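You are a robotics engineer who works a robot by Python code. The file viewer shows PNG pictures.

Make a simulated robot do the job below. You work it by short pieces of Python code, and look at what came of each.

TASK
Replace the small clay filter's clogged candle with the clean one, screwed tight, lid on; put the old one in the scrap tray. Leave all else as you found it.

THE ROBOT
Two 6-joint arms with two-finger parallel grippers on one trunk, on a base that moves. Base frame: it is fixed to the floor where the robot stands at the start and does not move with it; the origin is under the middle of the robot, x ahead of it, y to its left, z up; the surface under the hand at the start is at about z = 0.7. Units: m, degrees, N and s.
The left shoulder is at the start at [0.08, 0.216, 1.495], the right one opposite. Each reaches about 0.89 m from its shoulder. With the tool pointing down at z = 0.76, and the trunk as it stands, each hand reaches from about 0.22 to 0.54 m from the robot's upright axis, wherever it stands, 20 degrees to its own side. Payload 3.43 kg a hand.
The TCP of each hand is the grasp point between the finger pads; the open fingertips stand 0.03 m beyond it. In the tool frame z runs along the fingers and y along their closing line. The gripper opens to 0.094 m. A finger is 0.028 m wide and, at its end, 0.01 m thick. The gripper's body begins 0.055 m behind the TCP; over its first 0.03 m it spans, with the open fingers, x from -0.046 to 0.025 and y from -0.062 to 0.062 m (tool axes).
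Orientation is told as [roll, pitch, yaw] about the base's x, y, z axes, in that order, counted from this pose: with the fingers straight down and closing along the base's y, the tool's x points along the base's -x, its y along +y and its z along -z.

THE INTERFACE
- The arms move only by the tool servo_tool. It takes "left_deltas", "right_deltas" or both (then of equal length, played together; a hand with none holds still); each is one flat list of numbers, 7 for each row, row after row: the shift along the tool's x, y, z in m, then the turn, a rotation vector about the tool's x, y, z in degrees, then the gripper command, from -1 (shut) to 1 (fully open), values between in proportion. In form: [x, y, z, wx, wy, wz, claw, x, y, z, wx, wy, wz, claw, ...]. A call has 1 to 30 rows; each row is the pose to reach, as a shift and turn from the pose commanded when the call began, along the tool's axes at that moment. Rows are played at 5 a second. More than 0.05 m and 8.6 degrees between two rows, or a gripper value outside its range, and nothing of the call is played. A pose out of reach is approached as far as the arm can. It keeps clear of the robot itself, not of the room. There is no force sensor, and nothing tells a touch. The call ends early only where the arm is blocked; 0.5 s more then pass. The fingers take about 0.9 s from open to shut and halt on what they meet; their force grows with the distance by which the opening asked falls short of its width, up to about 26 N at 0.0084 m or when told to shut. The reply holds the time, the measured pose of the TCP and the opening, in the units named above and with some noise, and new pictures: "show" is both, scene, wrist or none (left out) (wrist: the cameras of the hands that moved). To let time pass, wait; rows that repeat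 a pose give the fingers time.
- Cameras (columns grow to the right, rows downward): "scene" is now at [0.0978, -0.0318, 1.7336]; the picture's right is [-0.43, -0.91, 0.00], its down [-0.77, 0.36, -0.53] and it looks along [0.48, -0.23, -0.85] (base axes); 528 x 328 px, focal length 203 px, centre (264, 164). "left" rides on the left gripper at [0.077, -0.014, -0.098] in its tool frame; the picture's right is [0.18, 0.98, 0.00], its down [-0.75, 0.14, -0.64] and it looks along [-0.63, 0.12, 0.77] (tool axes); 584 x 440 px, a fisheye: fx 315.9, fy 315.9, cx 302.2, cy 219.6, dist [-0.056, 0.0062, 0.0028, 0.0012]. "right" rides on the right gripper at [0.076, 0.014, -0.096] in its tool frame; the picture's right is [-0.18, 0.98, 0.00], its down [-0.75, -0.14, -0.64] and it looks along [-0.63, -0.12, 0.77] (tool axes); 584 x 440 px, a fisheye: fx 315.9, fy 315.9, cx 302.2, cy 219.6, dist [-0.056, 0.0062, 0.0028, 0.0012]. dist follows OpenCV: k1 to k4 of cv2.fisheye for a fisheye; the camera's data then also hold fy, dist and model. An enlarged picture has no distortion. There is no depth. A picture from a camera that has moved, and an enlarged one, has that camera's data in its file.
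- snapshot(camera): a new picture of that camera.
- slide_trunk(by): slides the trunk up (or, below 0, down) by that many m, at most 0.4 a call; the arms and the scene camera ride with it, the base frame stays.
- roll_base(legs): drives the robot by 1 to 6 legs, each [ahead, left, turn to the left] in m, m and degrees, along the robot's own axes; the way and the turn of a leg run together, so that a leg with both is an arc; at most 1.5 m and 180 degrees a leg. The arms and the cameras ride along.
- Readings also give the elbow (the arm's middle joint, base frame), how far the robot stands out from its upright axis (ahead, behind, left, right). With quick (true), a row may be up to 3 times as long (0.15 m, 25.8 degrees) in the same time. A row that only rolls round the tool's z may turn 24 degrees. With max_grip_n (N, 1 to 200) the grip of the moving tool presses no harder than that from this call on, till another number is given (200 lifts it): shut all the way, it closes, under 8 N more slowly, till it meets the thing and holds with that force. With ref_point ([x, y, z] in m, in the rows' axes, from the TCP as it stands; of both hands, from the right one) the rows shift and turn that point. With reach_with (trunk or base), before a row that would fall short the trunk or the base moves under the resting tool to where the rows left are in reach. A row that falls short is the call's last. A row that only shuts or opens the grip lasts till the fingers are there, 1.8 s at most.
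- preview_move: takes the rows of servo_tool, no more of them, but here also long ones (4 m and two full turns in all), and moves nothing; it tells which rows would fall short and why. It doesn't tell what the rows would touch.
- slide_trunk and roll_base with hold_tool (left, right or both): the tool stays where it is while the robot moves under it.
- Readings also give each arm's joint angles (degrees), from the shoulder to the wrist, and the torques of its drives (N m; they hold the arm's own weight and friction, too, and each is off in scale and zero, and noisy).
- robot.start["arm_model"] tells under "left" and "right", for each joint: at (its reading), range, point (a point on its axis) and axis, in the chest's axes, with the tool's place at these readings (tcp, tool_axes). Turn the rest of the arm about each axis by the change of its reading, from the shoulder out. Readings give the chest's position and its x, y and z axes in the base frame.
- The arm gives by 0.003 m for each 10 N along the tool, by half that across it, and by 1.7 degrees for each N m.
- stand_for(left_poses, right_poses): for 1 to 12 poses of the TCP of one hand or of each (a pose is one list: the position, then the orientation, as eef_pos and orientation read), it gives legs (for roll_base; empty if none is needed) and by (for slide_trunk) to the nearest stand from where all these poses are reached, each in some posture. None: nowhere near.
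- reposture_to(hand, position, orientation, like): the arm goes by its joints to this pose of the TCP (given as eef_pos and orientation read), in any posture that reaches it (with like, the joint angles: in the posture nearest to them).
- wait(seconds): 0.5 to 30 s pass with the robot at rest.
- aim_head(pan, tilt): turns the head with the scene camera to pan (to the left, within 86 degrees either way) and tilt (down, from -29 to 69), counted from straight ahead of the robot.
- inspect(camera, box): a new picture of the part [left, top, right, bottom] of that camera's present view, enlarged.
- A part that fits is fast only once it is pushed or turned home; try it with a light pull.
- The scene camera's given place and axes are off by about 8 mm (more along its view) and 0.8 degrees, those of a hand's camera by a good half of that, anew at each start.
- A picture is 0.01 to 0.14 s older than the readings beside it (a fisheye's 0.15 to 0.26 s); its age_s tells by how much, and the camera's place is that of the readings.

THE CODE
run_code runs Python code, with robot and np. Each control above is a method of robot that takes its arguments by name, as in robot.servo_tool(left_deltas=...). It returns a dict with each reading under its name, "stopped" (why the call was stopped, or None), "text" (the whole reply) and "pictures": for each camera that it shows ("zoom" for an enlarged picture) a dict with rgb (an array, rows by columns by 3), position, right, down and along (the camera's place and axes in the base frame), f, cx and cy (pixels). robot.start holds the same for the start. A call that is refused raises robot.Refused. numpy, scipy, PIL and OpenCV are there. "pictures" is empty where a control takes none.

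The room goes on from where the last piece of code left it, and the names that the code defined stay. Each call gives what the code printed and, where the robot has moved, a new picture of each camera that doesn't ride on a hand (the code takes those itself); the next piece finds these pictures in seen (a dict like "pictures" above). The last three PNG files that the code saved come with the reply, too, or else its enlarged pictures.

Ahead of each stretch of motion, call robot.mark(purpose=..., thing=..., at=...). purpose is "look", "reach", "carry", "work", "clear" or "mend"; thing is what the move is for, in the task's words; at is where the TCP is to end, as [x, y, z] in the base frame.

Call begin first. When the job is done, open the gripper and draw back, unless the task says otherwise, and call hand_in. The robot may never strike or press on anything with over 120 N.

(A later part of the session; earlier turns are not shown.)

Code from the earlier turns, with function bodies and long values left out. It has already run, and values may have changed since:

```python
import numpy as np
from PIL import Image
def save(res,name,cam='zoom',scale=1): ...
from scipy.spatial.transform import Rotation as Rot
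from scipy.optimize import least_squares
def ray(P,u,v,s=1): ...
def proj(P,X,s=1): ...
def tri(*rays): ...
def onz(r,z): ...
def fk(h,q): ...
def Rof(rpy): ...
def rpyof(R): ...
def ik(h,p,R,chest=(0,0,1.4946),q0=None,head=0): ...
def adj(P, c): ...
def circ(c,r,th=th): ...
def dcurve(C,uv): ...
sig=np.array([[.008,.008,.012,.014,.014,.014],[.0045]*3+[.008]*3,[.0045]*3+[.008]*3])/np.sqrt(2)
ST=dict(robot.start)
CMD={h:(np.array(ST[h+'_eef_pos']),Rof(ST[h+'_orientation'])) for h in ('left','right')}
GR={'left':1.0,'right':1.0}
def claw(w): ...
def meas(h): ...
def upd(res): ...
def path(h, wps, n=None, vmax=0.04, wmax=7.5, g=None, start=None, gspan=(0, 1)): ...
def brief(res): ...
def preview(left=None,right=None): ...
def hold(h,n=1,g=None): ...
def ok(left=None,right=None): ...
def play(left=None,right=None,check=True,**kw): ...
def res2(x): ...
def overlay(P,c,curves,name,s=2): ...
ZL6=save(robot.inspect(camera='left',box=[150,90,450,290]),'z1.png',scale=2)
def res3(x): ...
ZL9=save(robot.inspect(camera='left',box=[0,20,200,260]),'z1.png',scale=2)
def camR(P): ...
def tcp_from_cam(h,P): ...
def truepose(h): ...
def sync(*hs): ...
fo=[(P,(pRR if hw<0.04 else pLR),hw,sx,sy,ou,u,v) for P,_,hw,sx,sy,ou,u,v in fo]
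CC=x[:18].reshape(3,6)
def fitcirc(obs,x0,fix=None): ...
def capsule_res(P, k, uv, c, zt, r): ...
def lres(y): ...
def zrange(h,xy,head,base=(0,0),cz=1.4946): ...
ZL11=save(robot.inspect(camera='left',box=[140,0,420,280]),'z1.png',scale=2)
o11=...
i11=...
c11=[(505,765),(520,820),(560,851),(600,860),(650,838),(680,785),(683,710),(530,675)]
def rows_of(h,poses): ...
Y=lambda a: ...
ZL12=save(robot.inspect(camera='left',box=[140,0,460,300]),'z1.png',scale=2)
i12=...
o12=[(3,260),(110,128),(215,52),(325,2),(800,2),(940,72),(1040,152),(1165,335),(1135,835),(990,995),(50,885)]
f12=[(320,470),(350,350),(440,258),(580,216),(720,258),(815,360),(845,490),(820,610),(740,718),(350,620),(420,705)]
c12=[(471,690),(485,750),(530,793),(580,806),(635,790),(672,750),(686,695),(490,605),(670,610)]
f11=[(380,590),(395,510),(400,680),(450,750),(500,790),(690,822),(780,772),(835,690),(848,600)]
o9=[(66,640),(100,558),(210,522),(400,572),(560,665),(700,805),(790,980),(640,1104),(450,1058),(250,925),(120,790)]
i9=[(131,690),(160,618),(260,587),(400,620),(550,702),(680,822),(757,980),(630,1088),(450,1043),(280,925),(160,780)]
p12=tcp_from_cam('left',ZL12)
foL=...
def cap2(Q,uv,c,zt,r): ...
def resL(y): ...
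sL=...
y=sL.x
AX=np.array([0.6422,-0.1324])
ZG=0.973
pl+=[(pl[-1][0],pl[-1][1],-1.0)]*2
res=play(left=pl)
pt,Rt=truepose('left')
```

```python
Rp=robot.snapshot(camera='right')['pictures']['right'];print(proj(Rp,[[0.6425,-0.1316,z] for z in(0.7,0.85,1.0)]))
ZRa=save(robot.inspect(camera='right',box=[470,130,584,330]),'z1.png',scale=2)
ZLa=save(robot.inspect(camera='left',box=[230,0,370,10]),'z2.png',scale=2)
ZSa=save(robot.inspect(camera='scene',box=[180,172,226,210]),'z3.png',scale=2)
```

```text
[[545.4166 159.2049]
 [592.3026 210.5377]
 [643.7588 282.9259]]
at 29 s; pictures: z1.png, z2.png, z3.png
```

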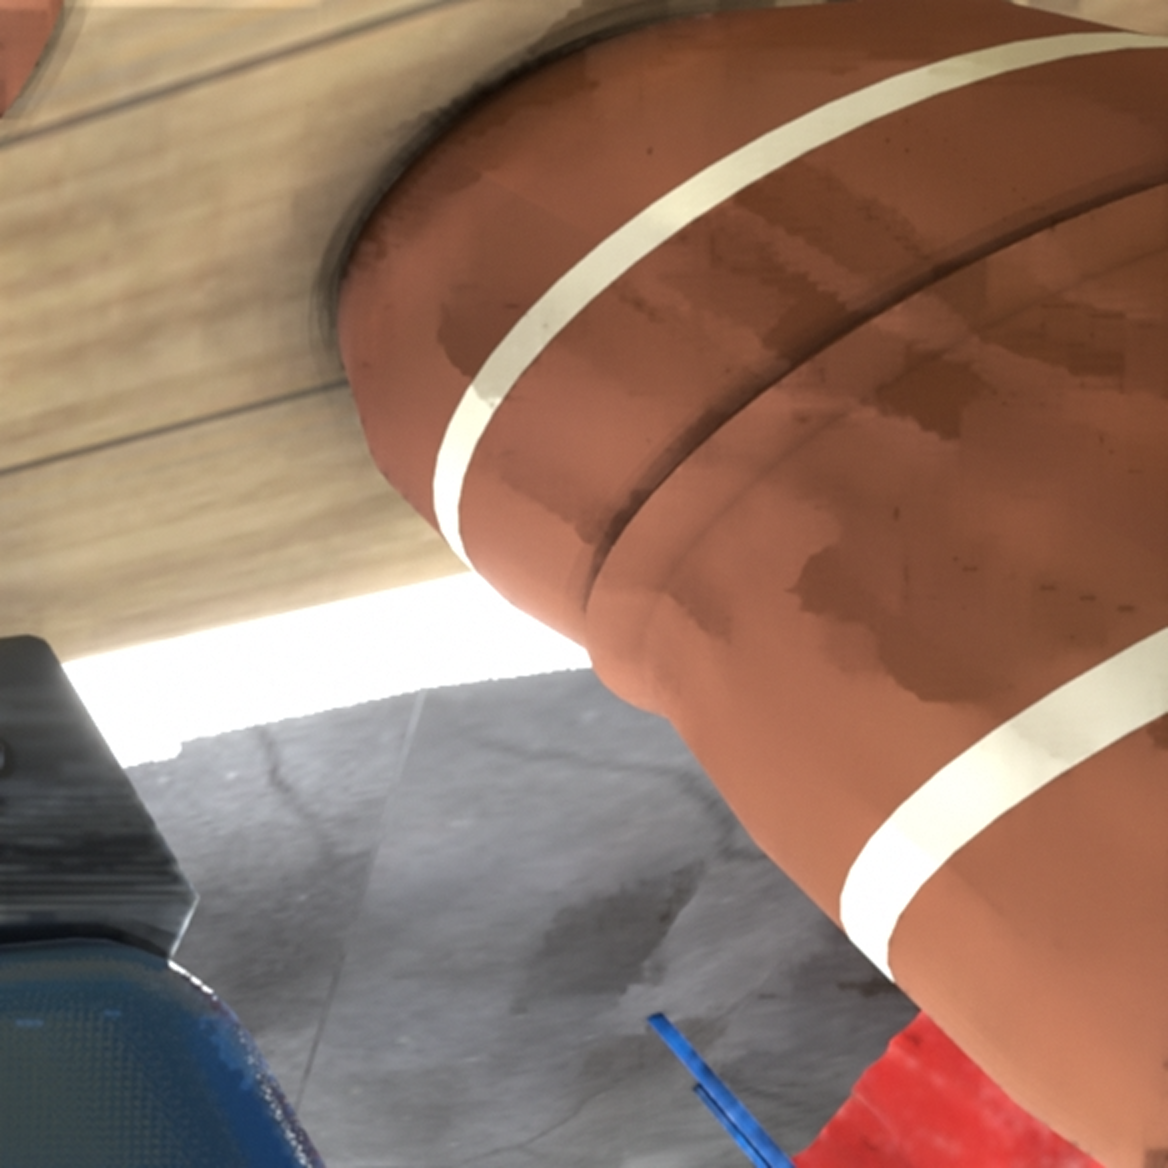

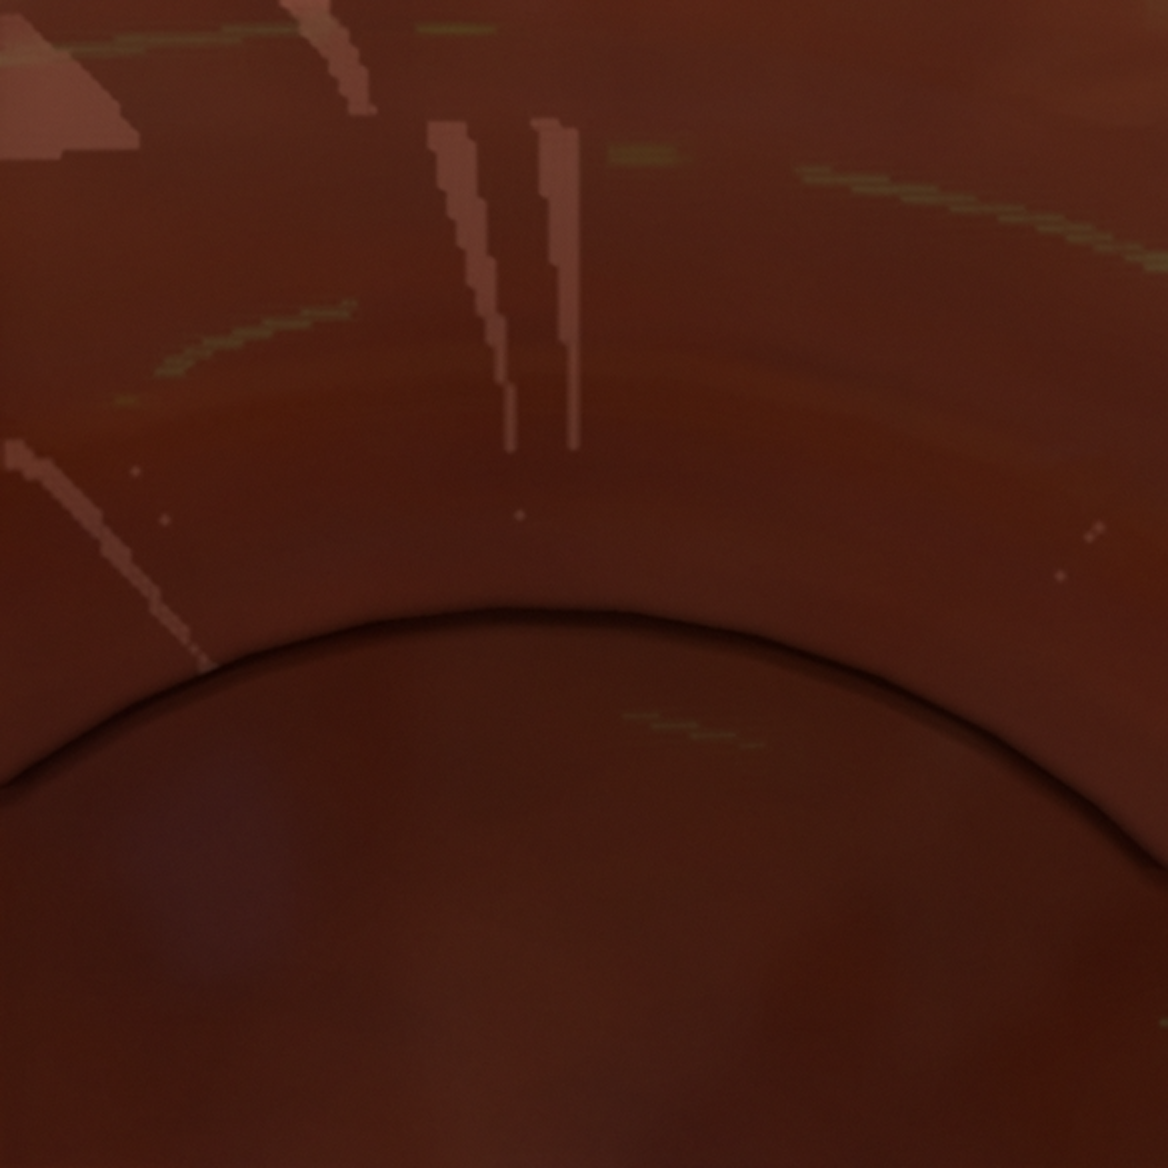

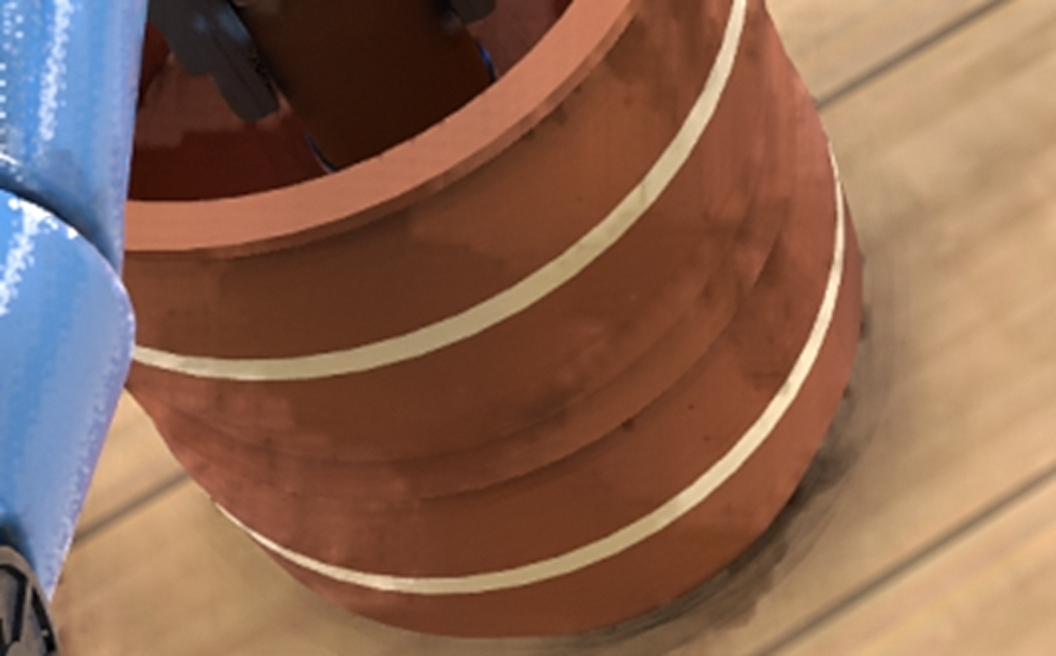

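```python
OLDGRASP=(pt.copy(),Rt.copy(),CMD['left'][0].copy())
YAW=-194.0
def roll(to,step=10,dz=0,**kw):
    global YAW
    n=int(np.ceil(abs(to-YAW)/step));p=CMD['left'][0]
    rows=[(p+[0,0,dz*i/n],Y(YAW+(to-YAW)*i/n),GR['left']) for i in range(1,n+1)]
    res=play(left=rows,quiet=True,**kw);YAW=to
    pt,Rt=truepose('left');print('yaw',to,'t',ST['time_s'],pt,rpyof(Rt).round(2),'w',ST['left_width'],'q7',ST['left_joint angles'][6],'tq',ST['left_joint torques'],res['stopped'])
    return res
robot.mark(purpose='work',thing="the clogged candle",at=[0.6422,-0.1324,0.973])
roll(-174,step=5)
ZRb=save(robot.inspect(camera='right',box=[470,130,584,330]),'z1.png',scale=2)
ZLb=save(robot.inspect(camera='left',box=[140,0,460,300]),'z2.png',scale=2)
ZSb=save(robot.inspect(camera='scene',box=[180,172,226,210]),'z3.png',scale=2)
```

```text
yaw -174 t 30.4 [ 0.64   -0.1328  0.9724] [   0.17   -0.09 -174.39] w 0.0481 q7 -142.1 tq [1.19, 19.03, 0.77, 6.38, -0.23, -0.67, 0.17] None
at 30 s; pictures: scene, z1.png, z2.png, z3.png
```

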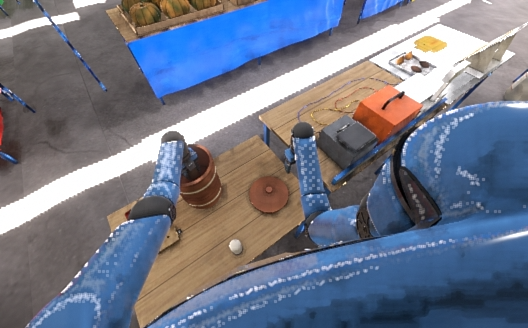

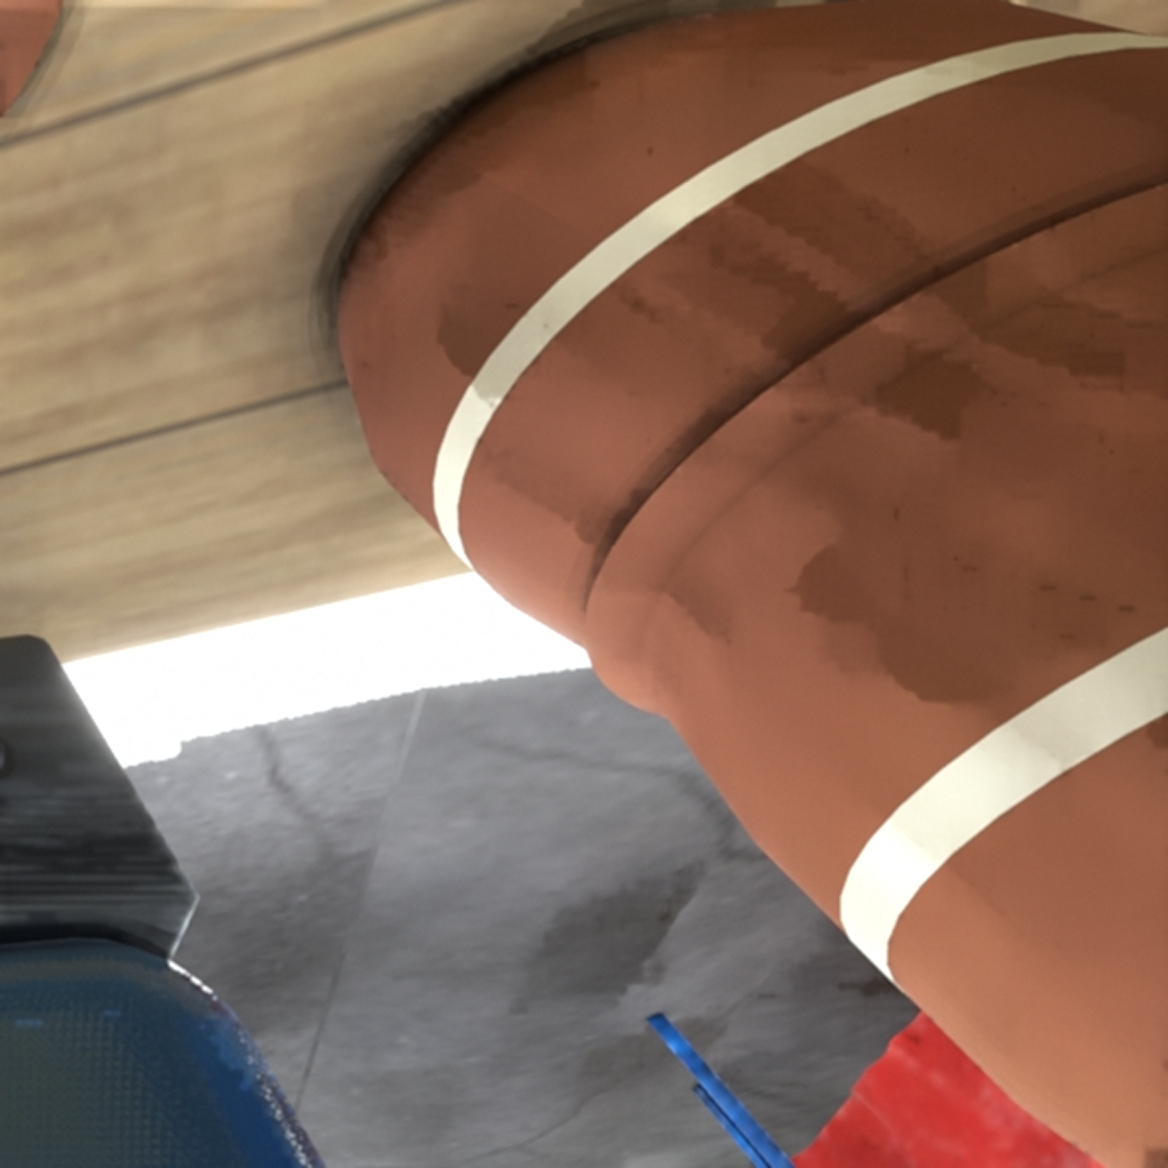

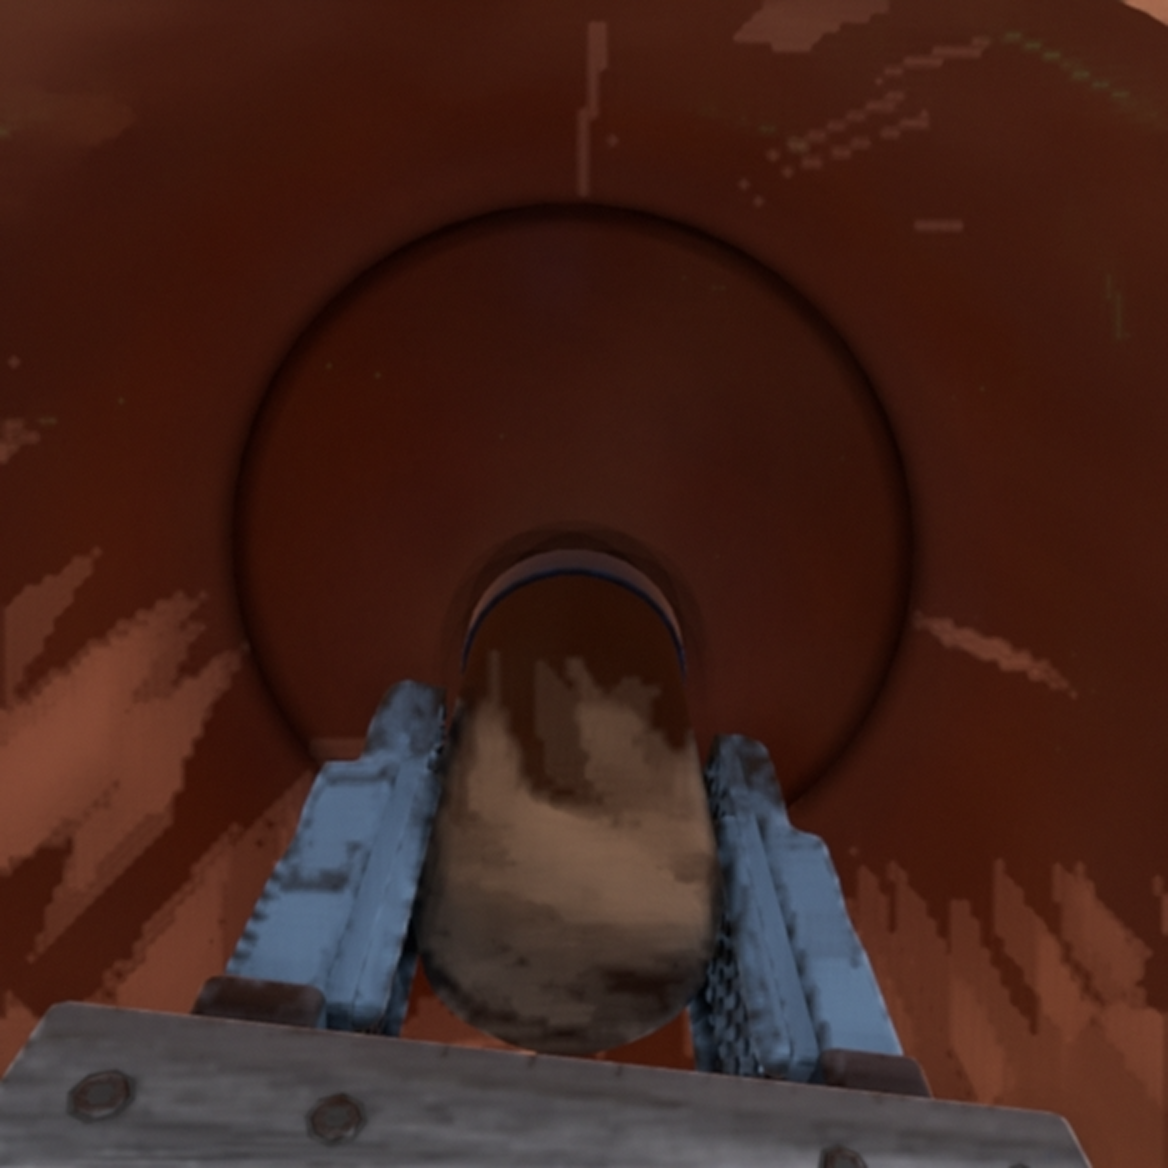

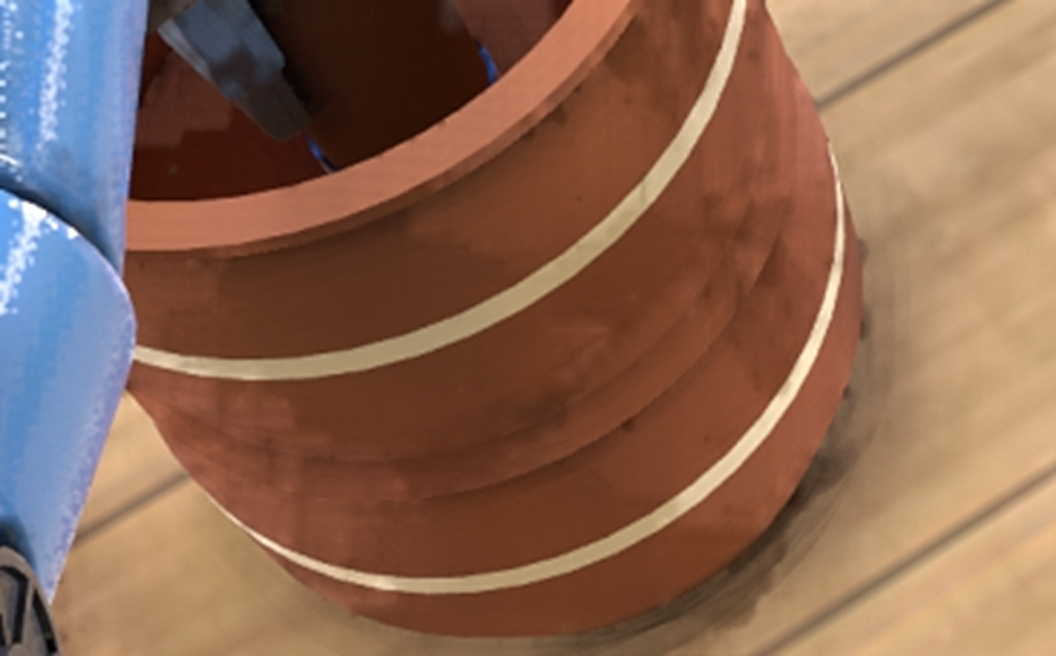

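```python
roll(-50,step=14)
ZLc=save(robot.inspect(camera='left',box=[230,70,360,200]),'z1.png',scale=2)
roll(70,step=14)
ZLd=save(robot.inspect(camera='left',box=[230,70,360,200]),'z2.png',scale=2)
ZRc=save(robot.inspect(camera='right',box=[470,130,584,330]),'z3.png',scale=1)
```

```text
yaw -50 t 32.6 [ 0.6409 -0.134   0.9722] [  0.15  -0.04 -49.61] w 0.0481 q7 -17.4 tq [1.56, 18.37, 0.77, 5.36, -0.24, -0.48, 0.13] None
yaw 70 t 34.8 [ 0.6418 -0.133   0.9731] [ 0.19  0.02 70.14] w 0.0481 q7 102.4 tq [-0.18, 17.18, 1.38, 5.19, 0.22, -0.73, 0.13] None
at 35 s; pictures: scene, z1.png, z2.png, z3.png
```

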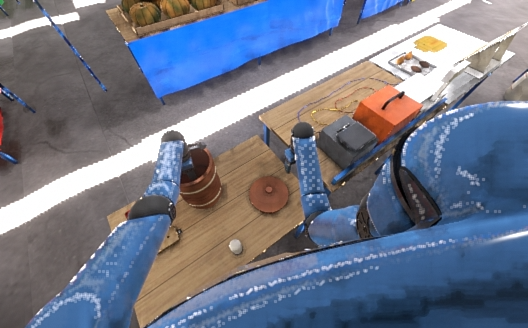

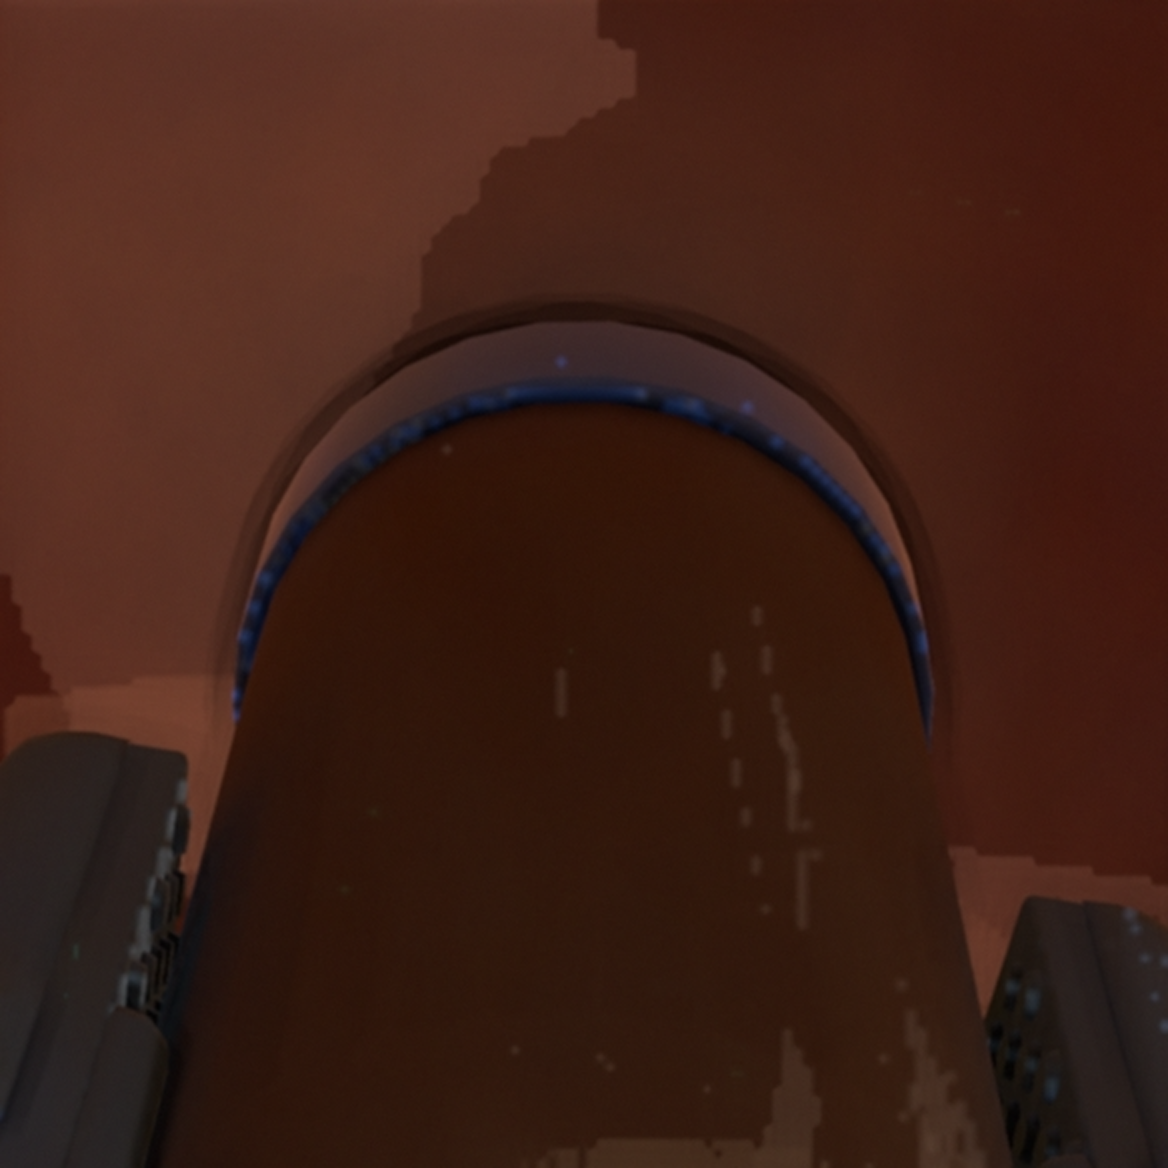

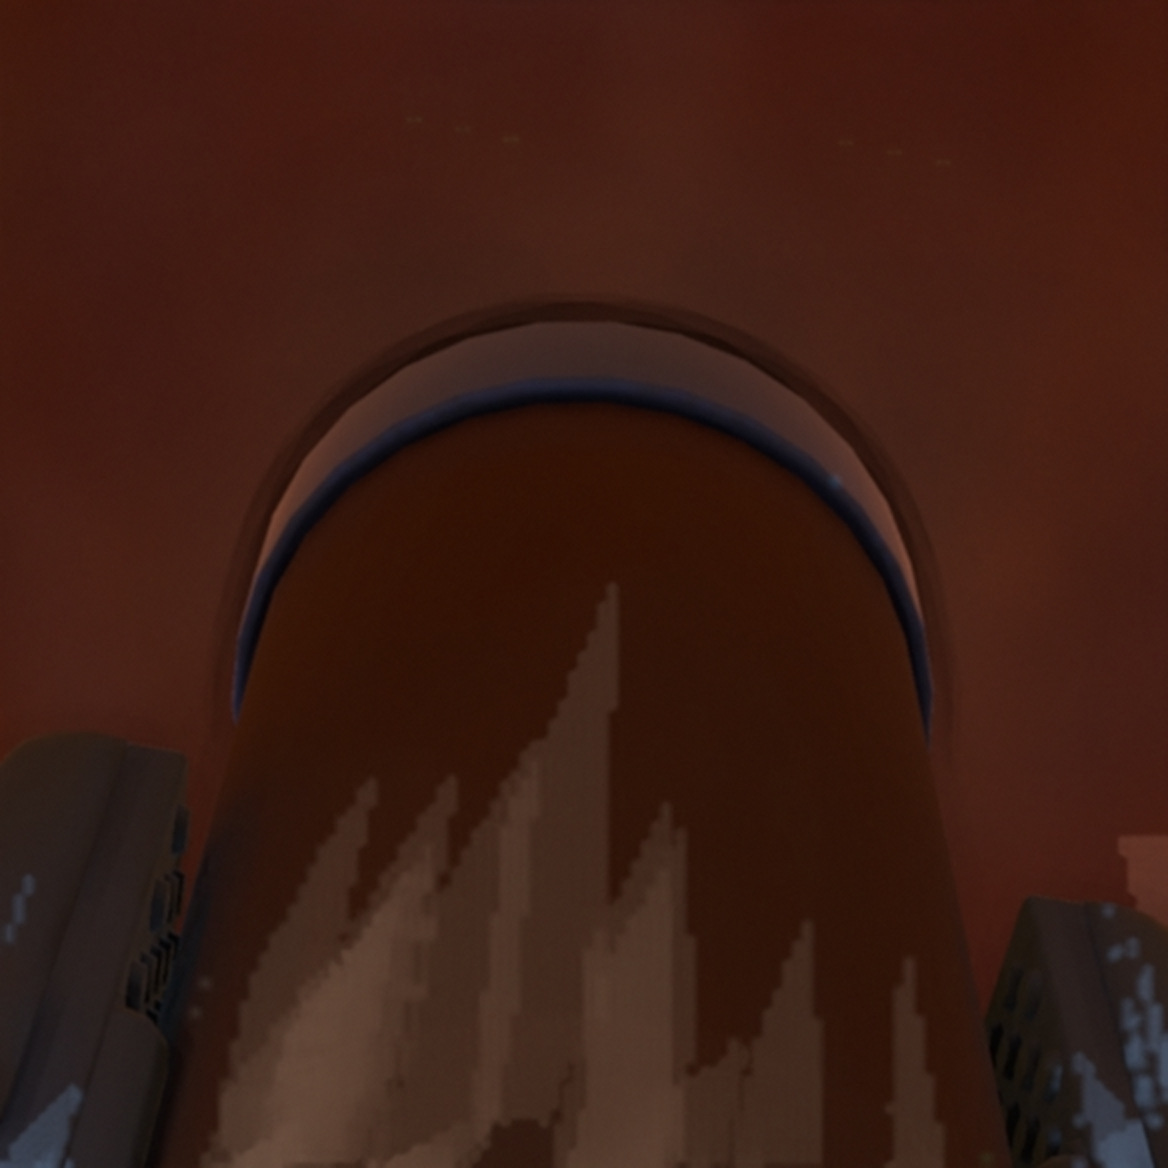

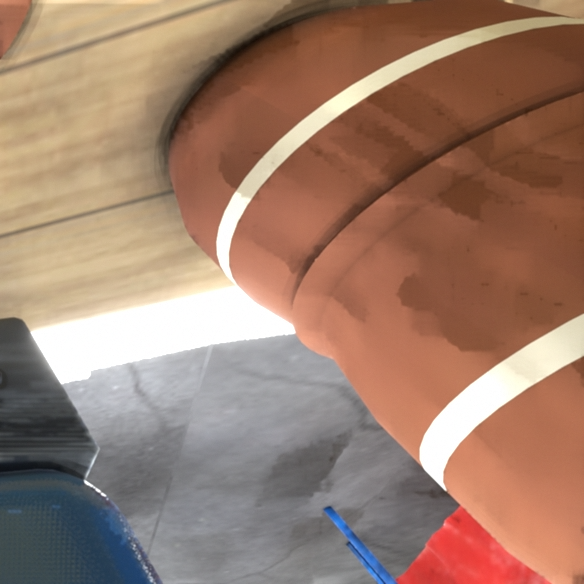

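```python
roll(132,step=8,dz=0.004)
p,R=CMD['left']
res=play(left=[(p+[0,0,0.003],R,-1),(p+[0,0,0.005],R,-1)],quiet=True)
pt,Rt=truepose('left');print(CMD['left'][0],pt,ST['left_joint torques'],ST['left_width'])
ZLe=save(robot.inspect(camera='left',box=[230,70,360,200]),'z1.png',scale=2)
```

```text
yaw 132 t 36.7 [ 0.6414 -0.1314  0.9726] [  0.23   0.01 132.16] w 0.0481 q7 164.3 tq [1.73, 22.23, 1.01, 7.15, -0.27, -0.75, 0.07] None
[ 0.6422 -0.1324  0.982 ] [ 0.6413 -0.1314  0.9726] [2.23, 26.82, 0.9, 9.27, -0.39, -1.55, 0.0] 0.0481
at 37 s; pictures: scene, z1.png
```

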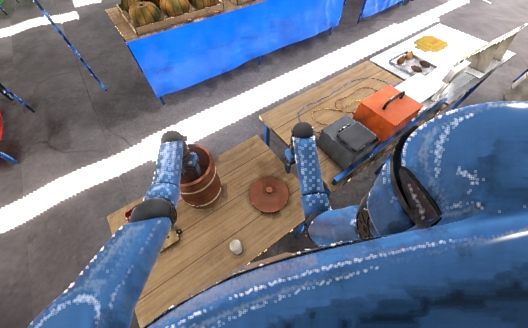

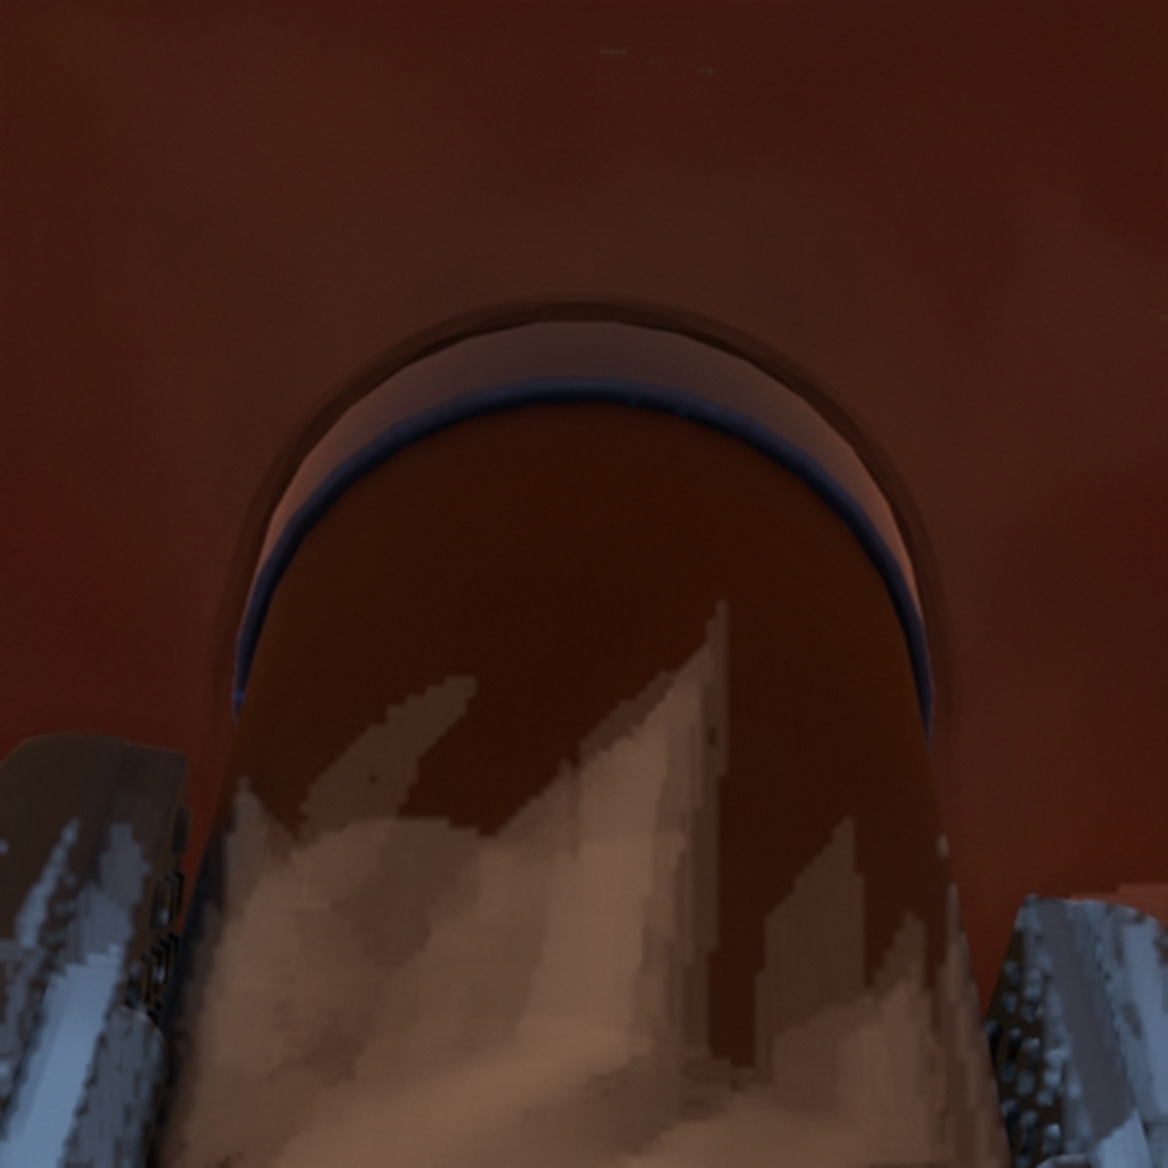

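```python
def regrip(to,z,w=0.064):
    global YAW
    p,R=CMD['left'];p=np.array([p[0],p[1],z])
    rows=[(p,R,-1.0),(p,R,claw(w))]
    n=int(np.ceil(abs(to-YAW)/22))
    rows+=[(p,Y(YAW+(to-YAW)*i/n),claw(w)) for i in range(1,n+1)]
    rows+=[(p,Y(to),claw(w)),(p,Y(to),-1.0),(p,Y(to),-1.0)]
    res=play(left=rows,quiet=True);YAW=to
    pt,Rt=truepose('left');print('regrip',to,'t',ST['time_s'],pt,rpyof(Rt).round(2),'w',ST['left_width'],'tq',ST['left_joint torques'],res['stopped'])
regrip(-194,0.9735)
ZLf=save(robot.inspect(camera='left',box=[140,0,460,300]),'z1.png',scale=2)
roll(-130,step=8,dz=0.004)
ZLg=save(robot.inspect(camera='left',box=[230,70,360,200]),'z2.png',scale=2)
```

```text
regrip -194 t 42.7 [ 0.6405 -0.1316  0.974 ] [  0.14  -0.06 165.87] w 0.048 tq [1.39, 18.39, 1.03, 5.14, -0.2, -0.6, 0.03] None
yaw -130 t 44.7 [ 0.6396 -0.1324  0.9737] [  -0.01    0.04 -129.85] w 0.048 q7 -97.5 tq [1.43, 24.25, 0.92, 8.22, -0.28, -0.25, 0.08] None
at 45 s; pictures: scene, z1.png, z2.png
```

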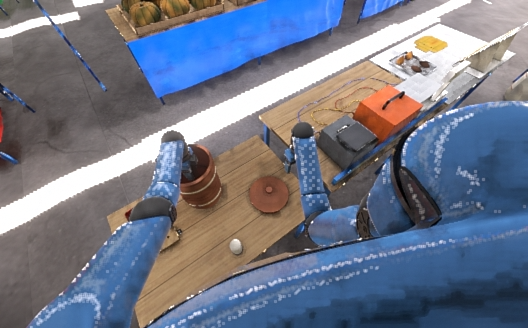

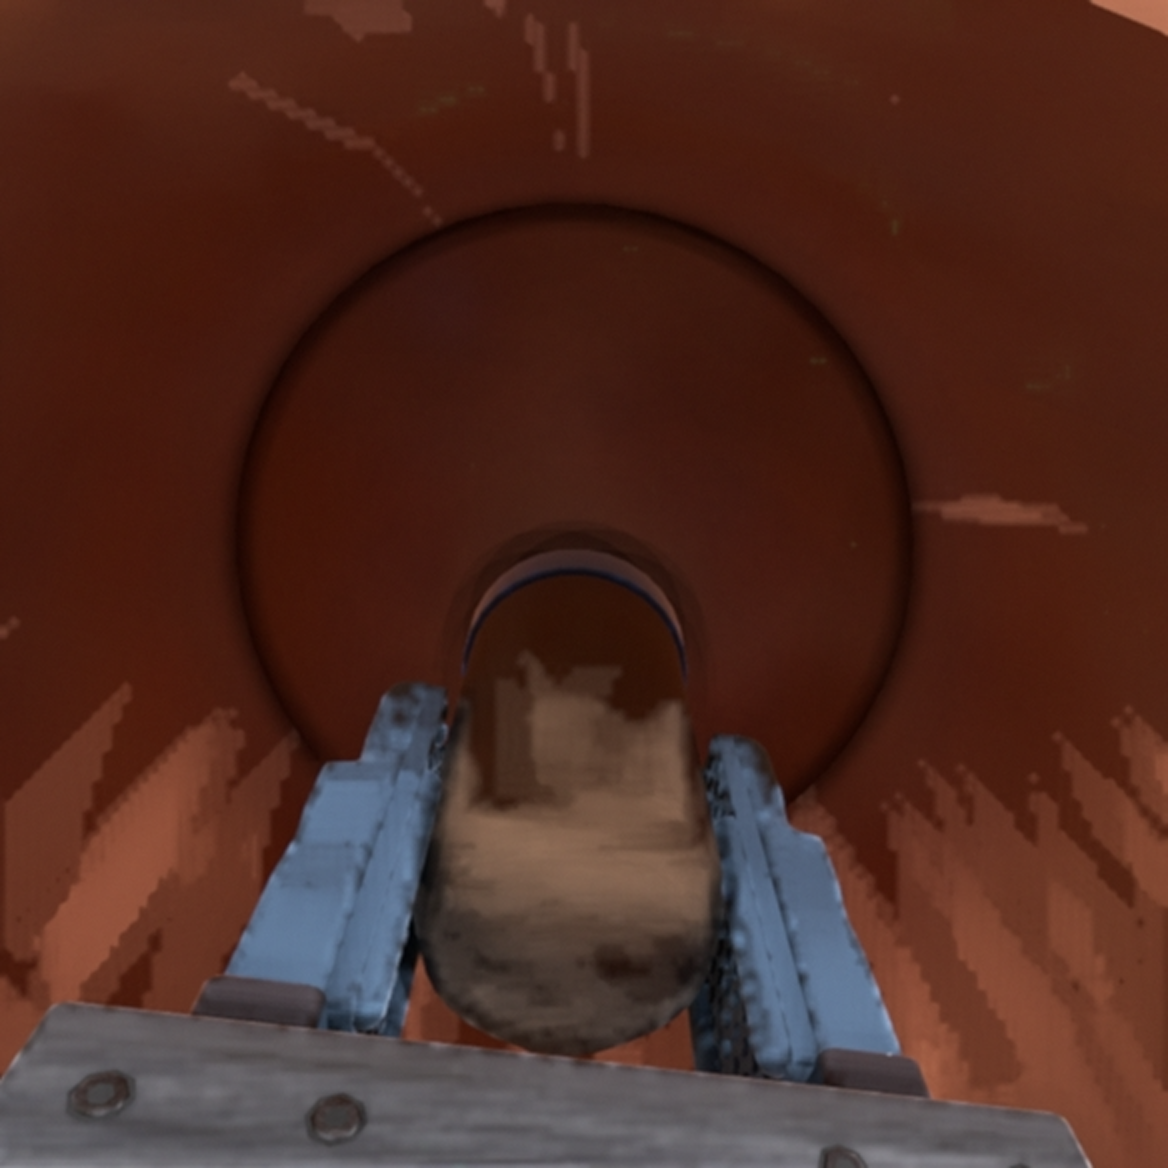

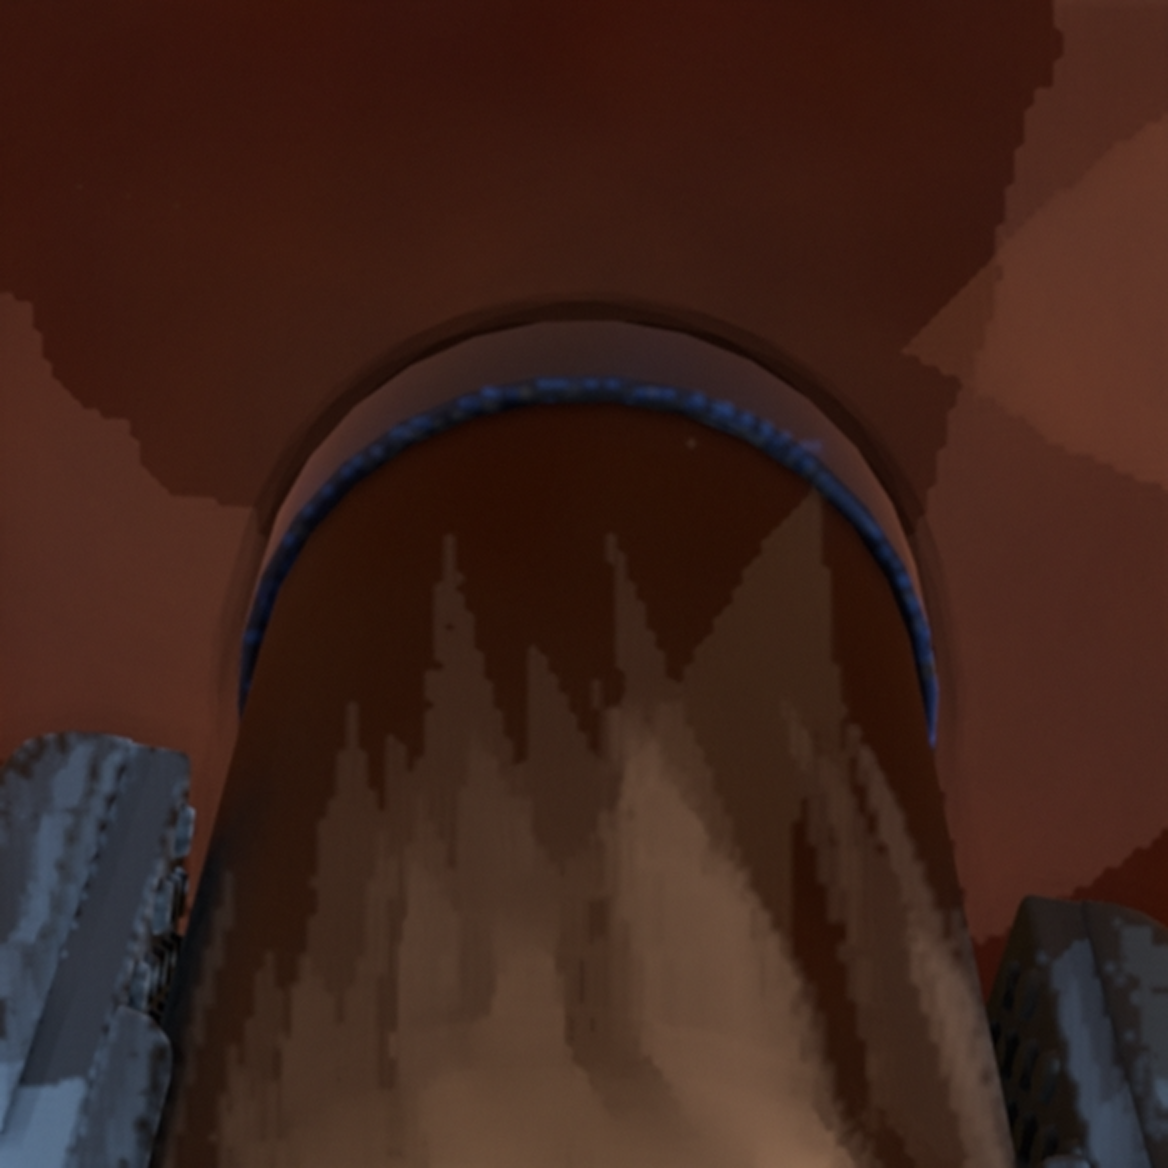

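```python
for to in (-50,40,132):
    roll(to,step=15)
    pt,Rt=truepose('left')
    if pt[2]>CMD['left'][0][2]-0.0017 and ST['left_joint torques'][1]<22: break
print(CMD['left'][0])
ZLh=save(robot.inspect(camera='left',box=[140,0,460,300]),'z1.png',scale=2)
ZRd=robot.inspect(camera='right',box=[470,130,584,330])['pictures']['zoom']
d=np.hstack([np.clip(128+3*(A['rgb'].astype(int)-ZRa['rgb']),0,255).astype(np.uint8) for A in(ZRb,ZRd)])
Image.fromarray(d).save('z2.png')
```

```text
yaw -50 t 46.2 [ 0.6399 -0.1344  0.9744] [  0.08  -0.02 -49.84] w 0.048 q7 -17.5 tq [2.35, 27.47, 0.63, 9.5, -0.31, 0.29, 0.01] None
yaw 40 t 47.7 [ 0.6411 -0.1329  0.9742] [-0.    0.01 40.26] w 0.048 q7 72.6 tq [1.83, 25.95, 0.93, 10.0, -0.28, 0.51, 0.09] None
yaw 132 t 49.5 [ 0.6407 -0.1329  0.9745] [  0.01  -0.12 132.08] w 0.048 q7 164.3 tq [1.98, 25.32, 1.03, 8.81, -0.26, 0.29, 0.1] None
[ 0.6422 -0.1324  0.9775]
at 49 s; pictures: scene, z1.png, z2.png
```

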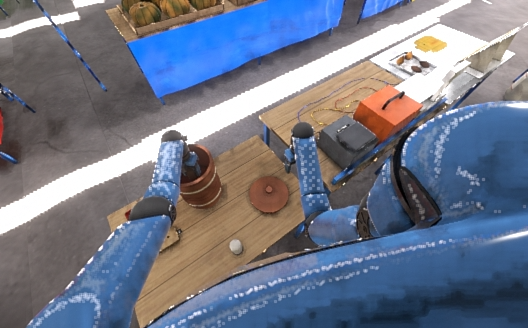

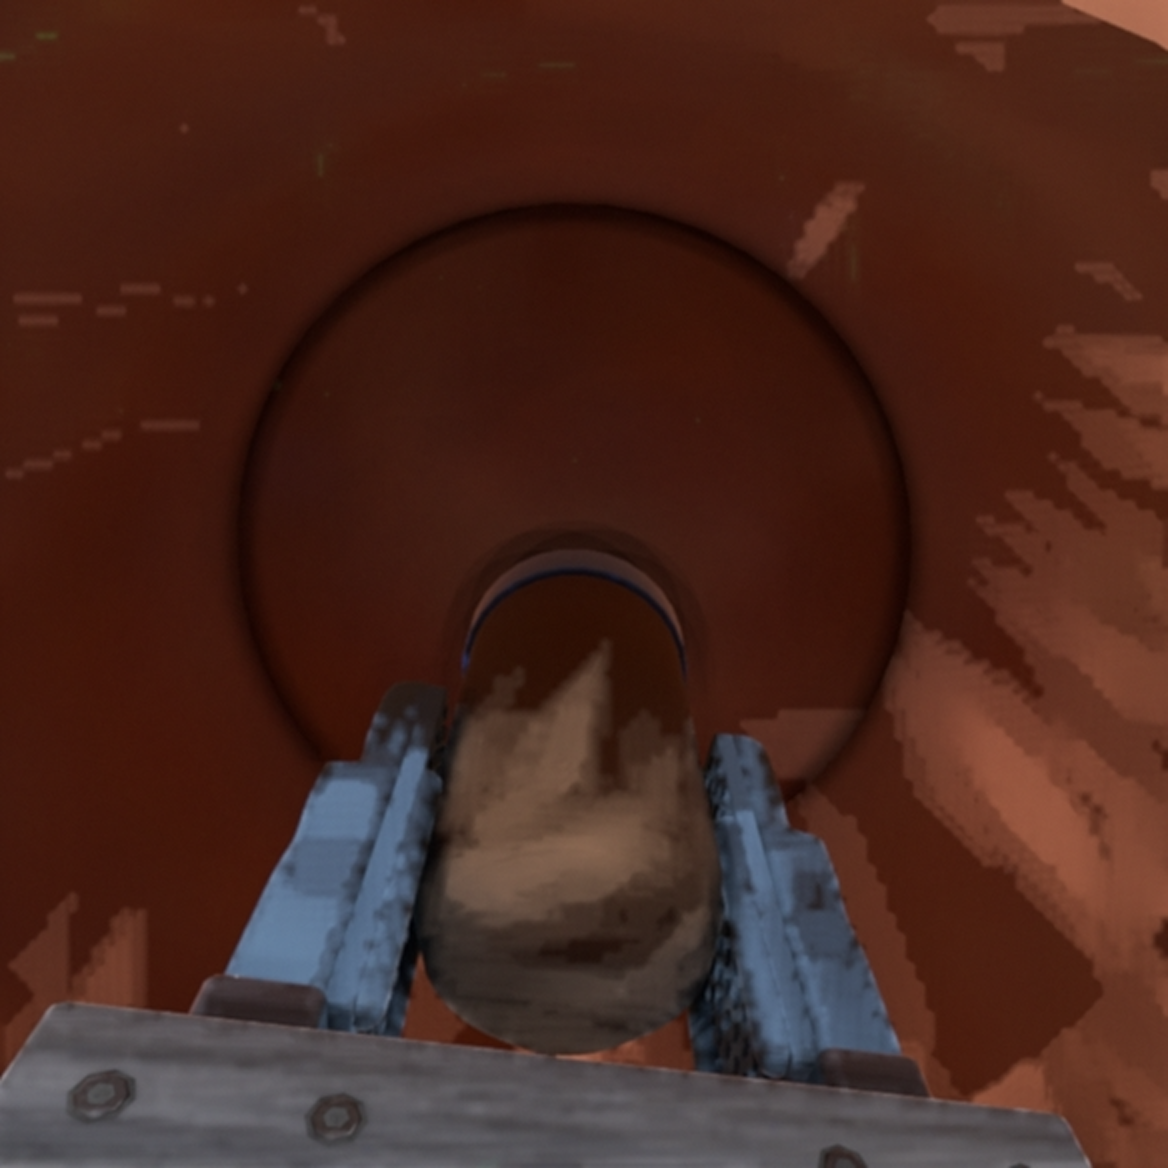

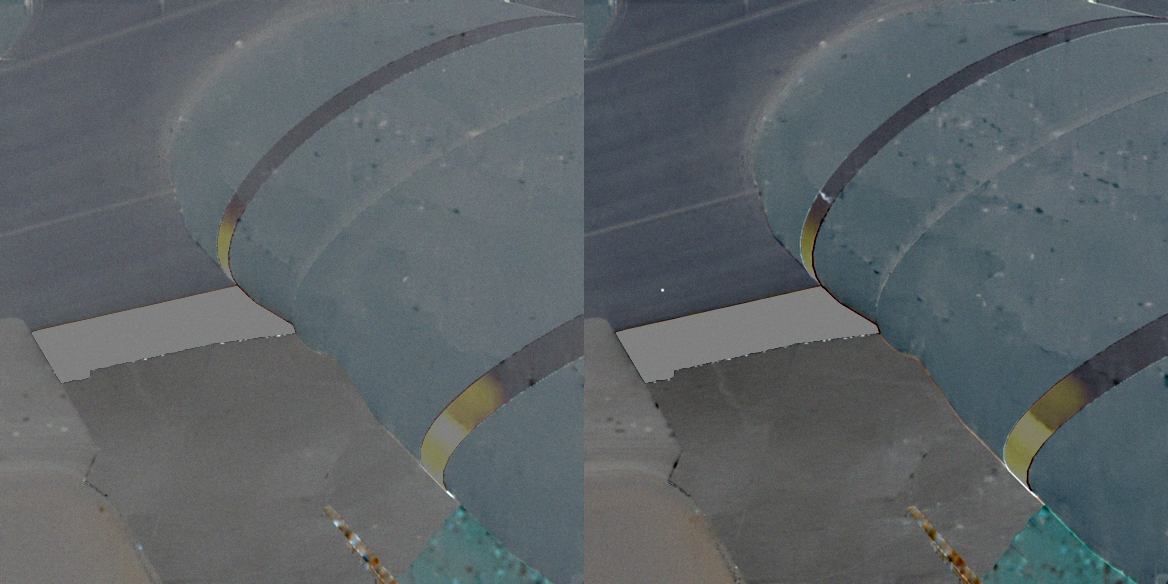

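```python
p,R=CMD['left']
res=play(left=[(p+[0,0,0.004],R,-1)],quiet=True)
pt,Rt=truepose('left');print(CMD['left'][0],pt,ST['left_joint torques'],ST['left_width'])
ZLi=save(robot.inspect(camera='left',box=[140,0,460,300]),'z1.png',scale=2)
```

```text
[ 0.6422 -0.1324  0.9815] [ 0.6407 -0.1329  0.9745] [2.12, 28.71, 0.51, 10.08, -0.38, 0.28, -0.06] 0.048
at 50 s; pictures: scene, z1.png
```

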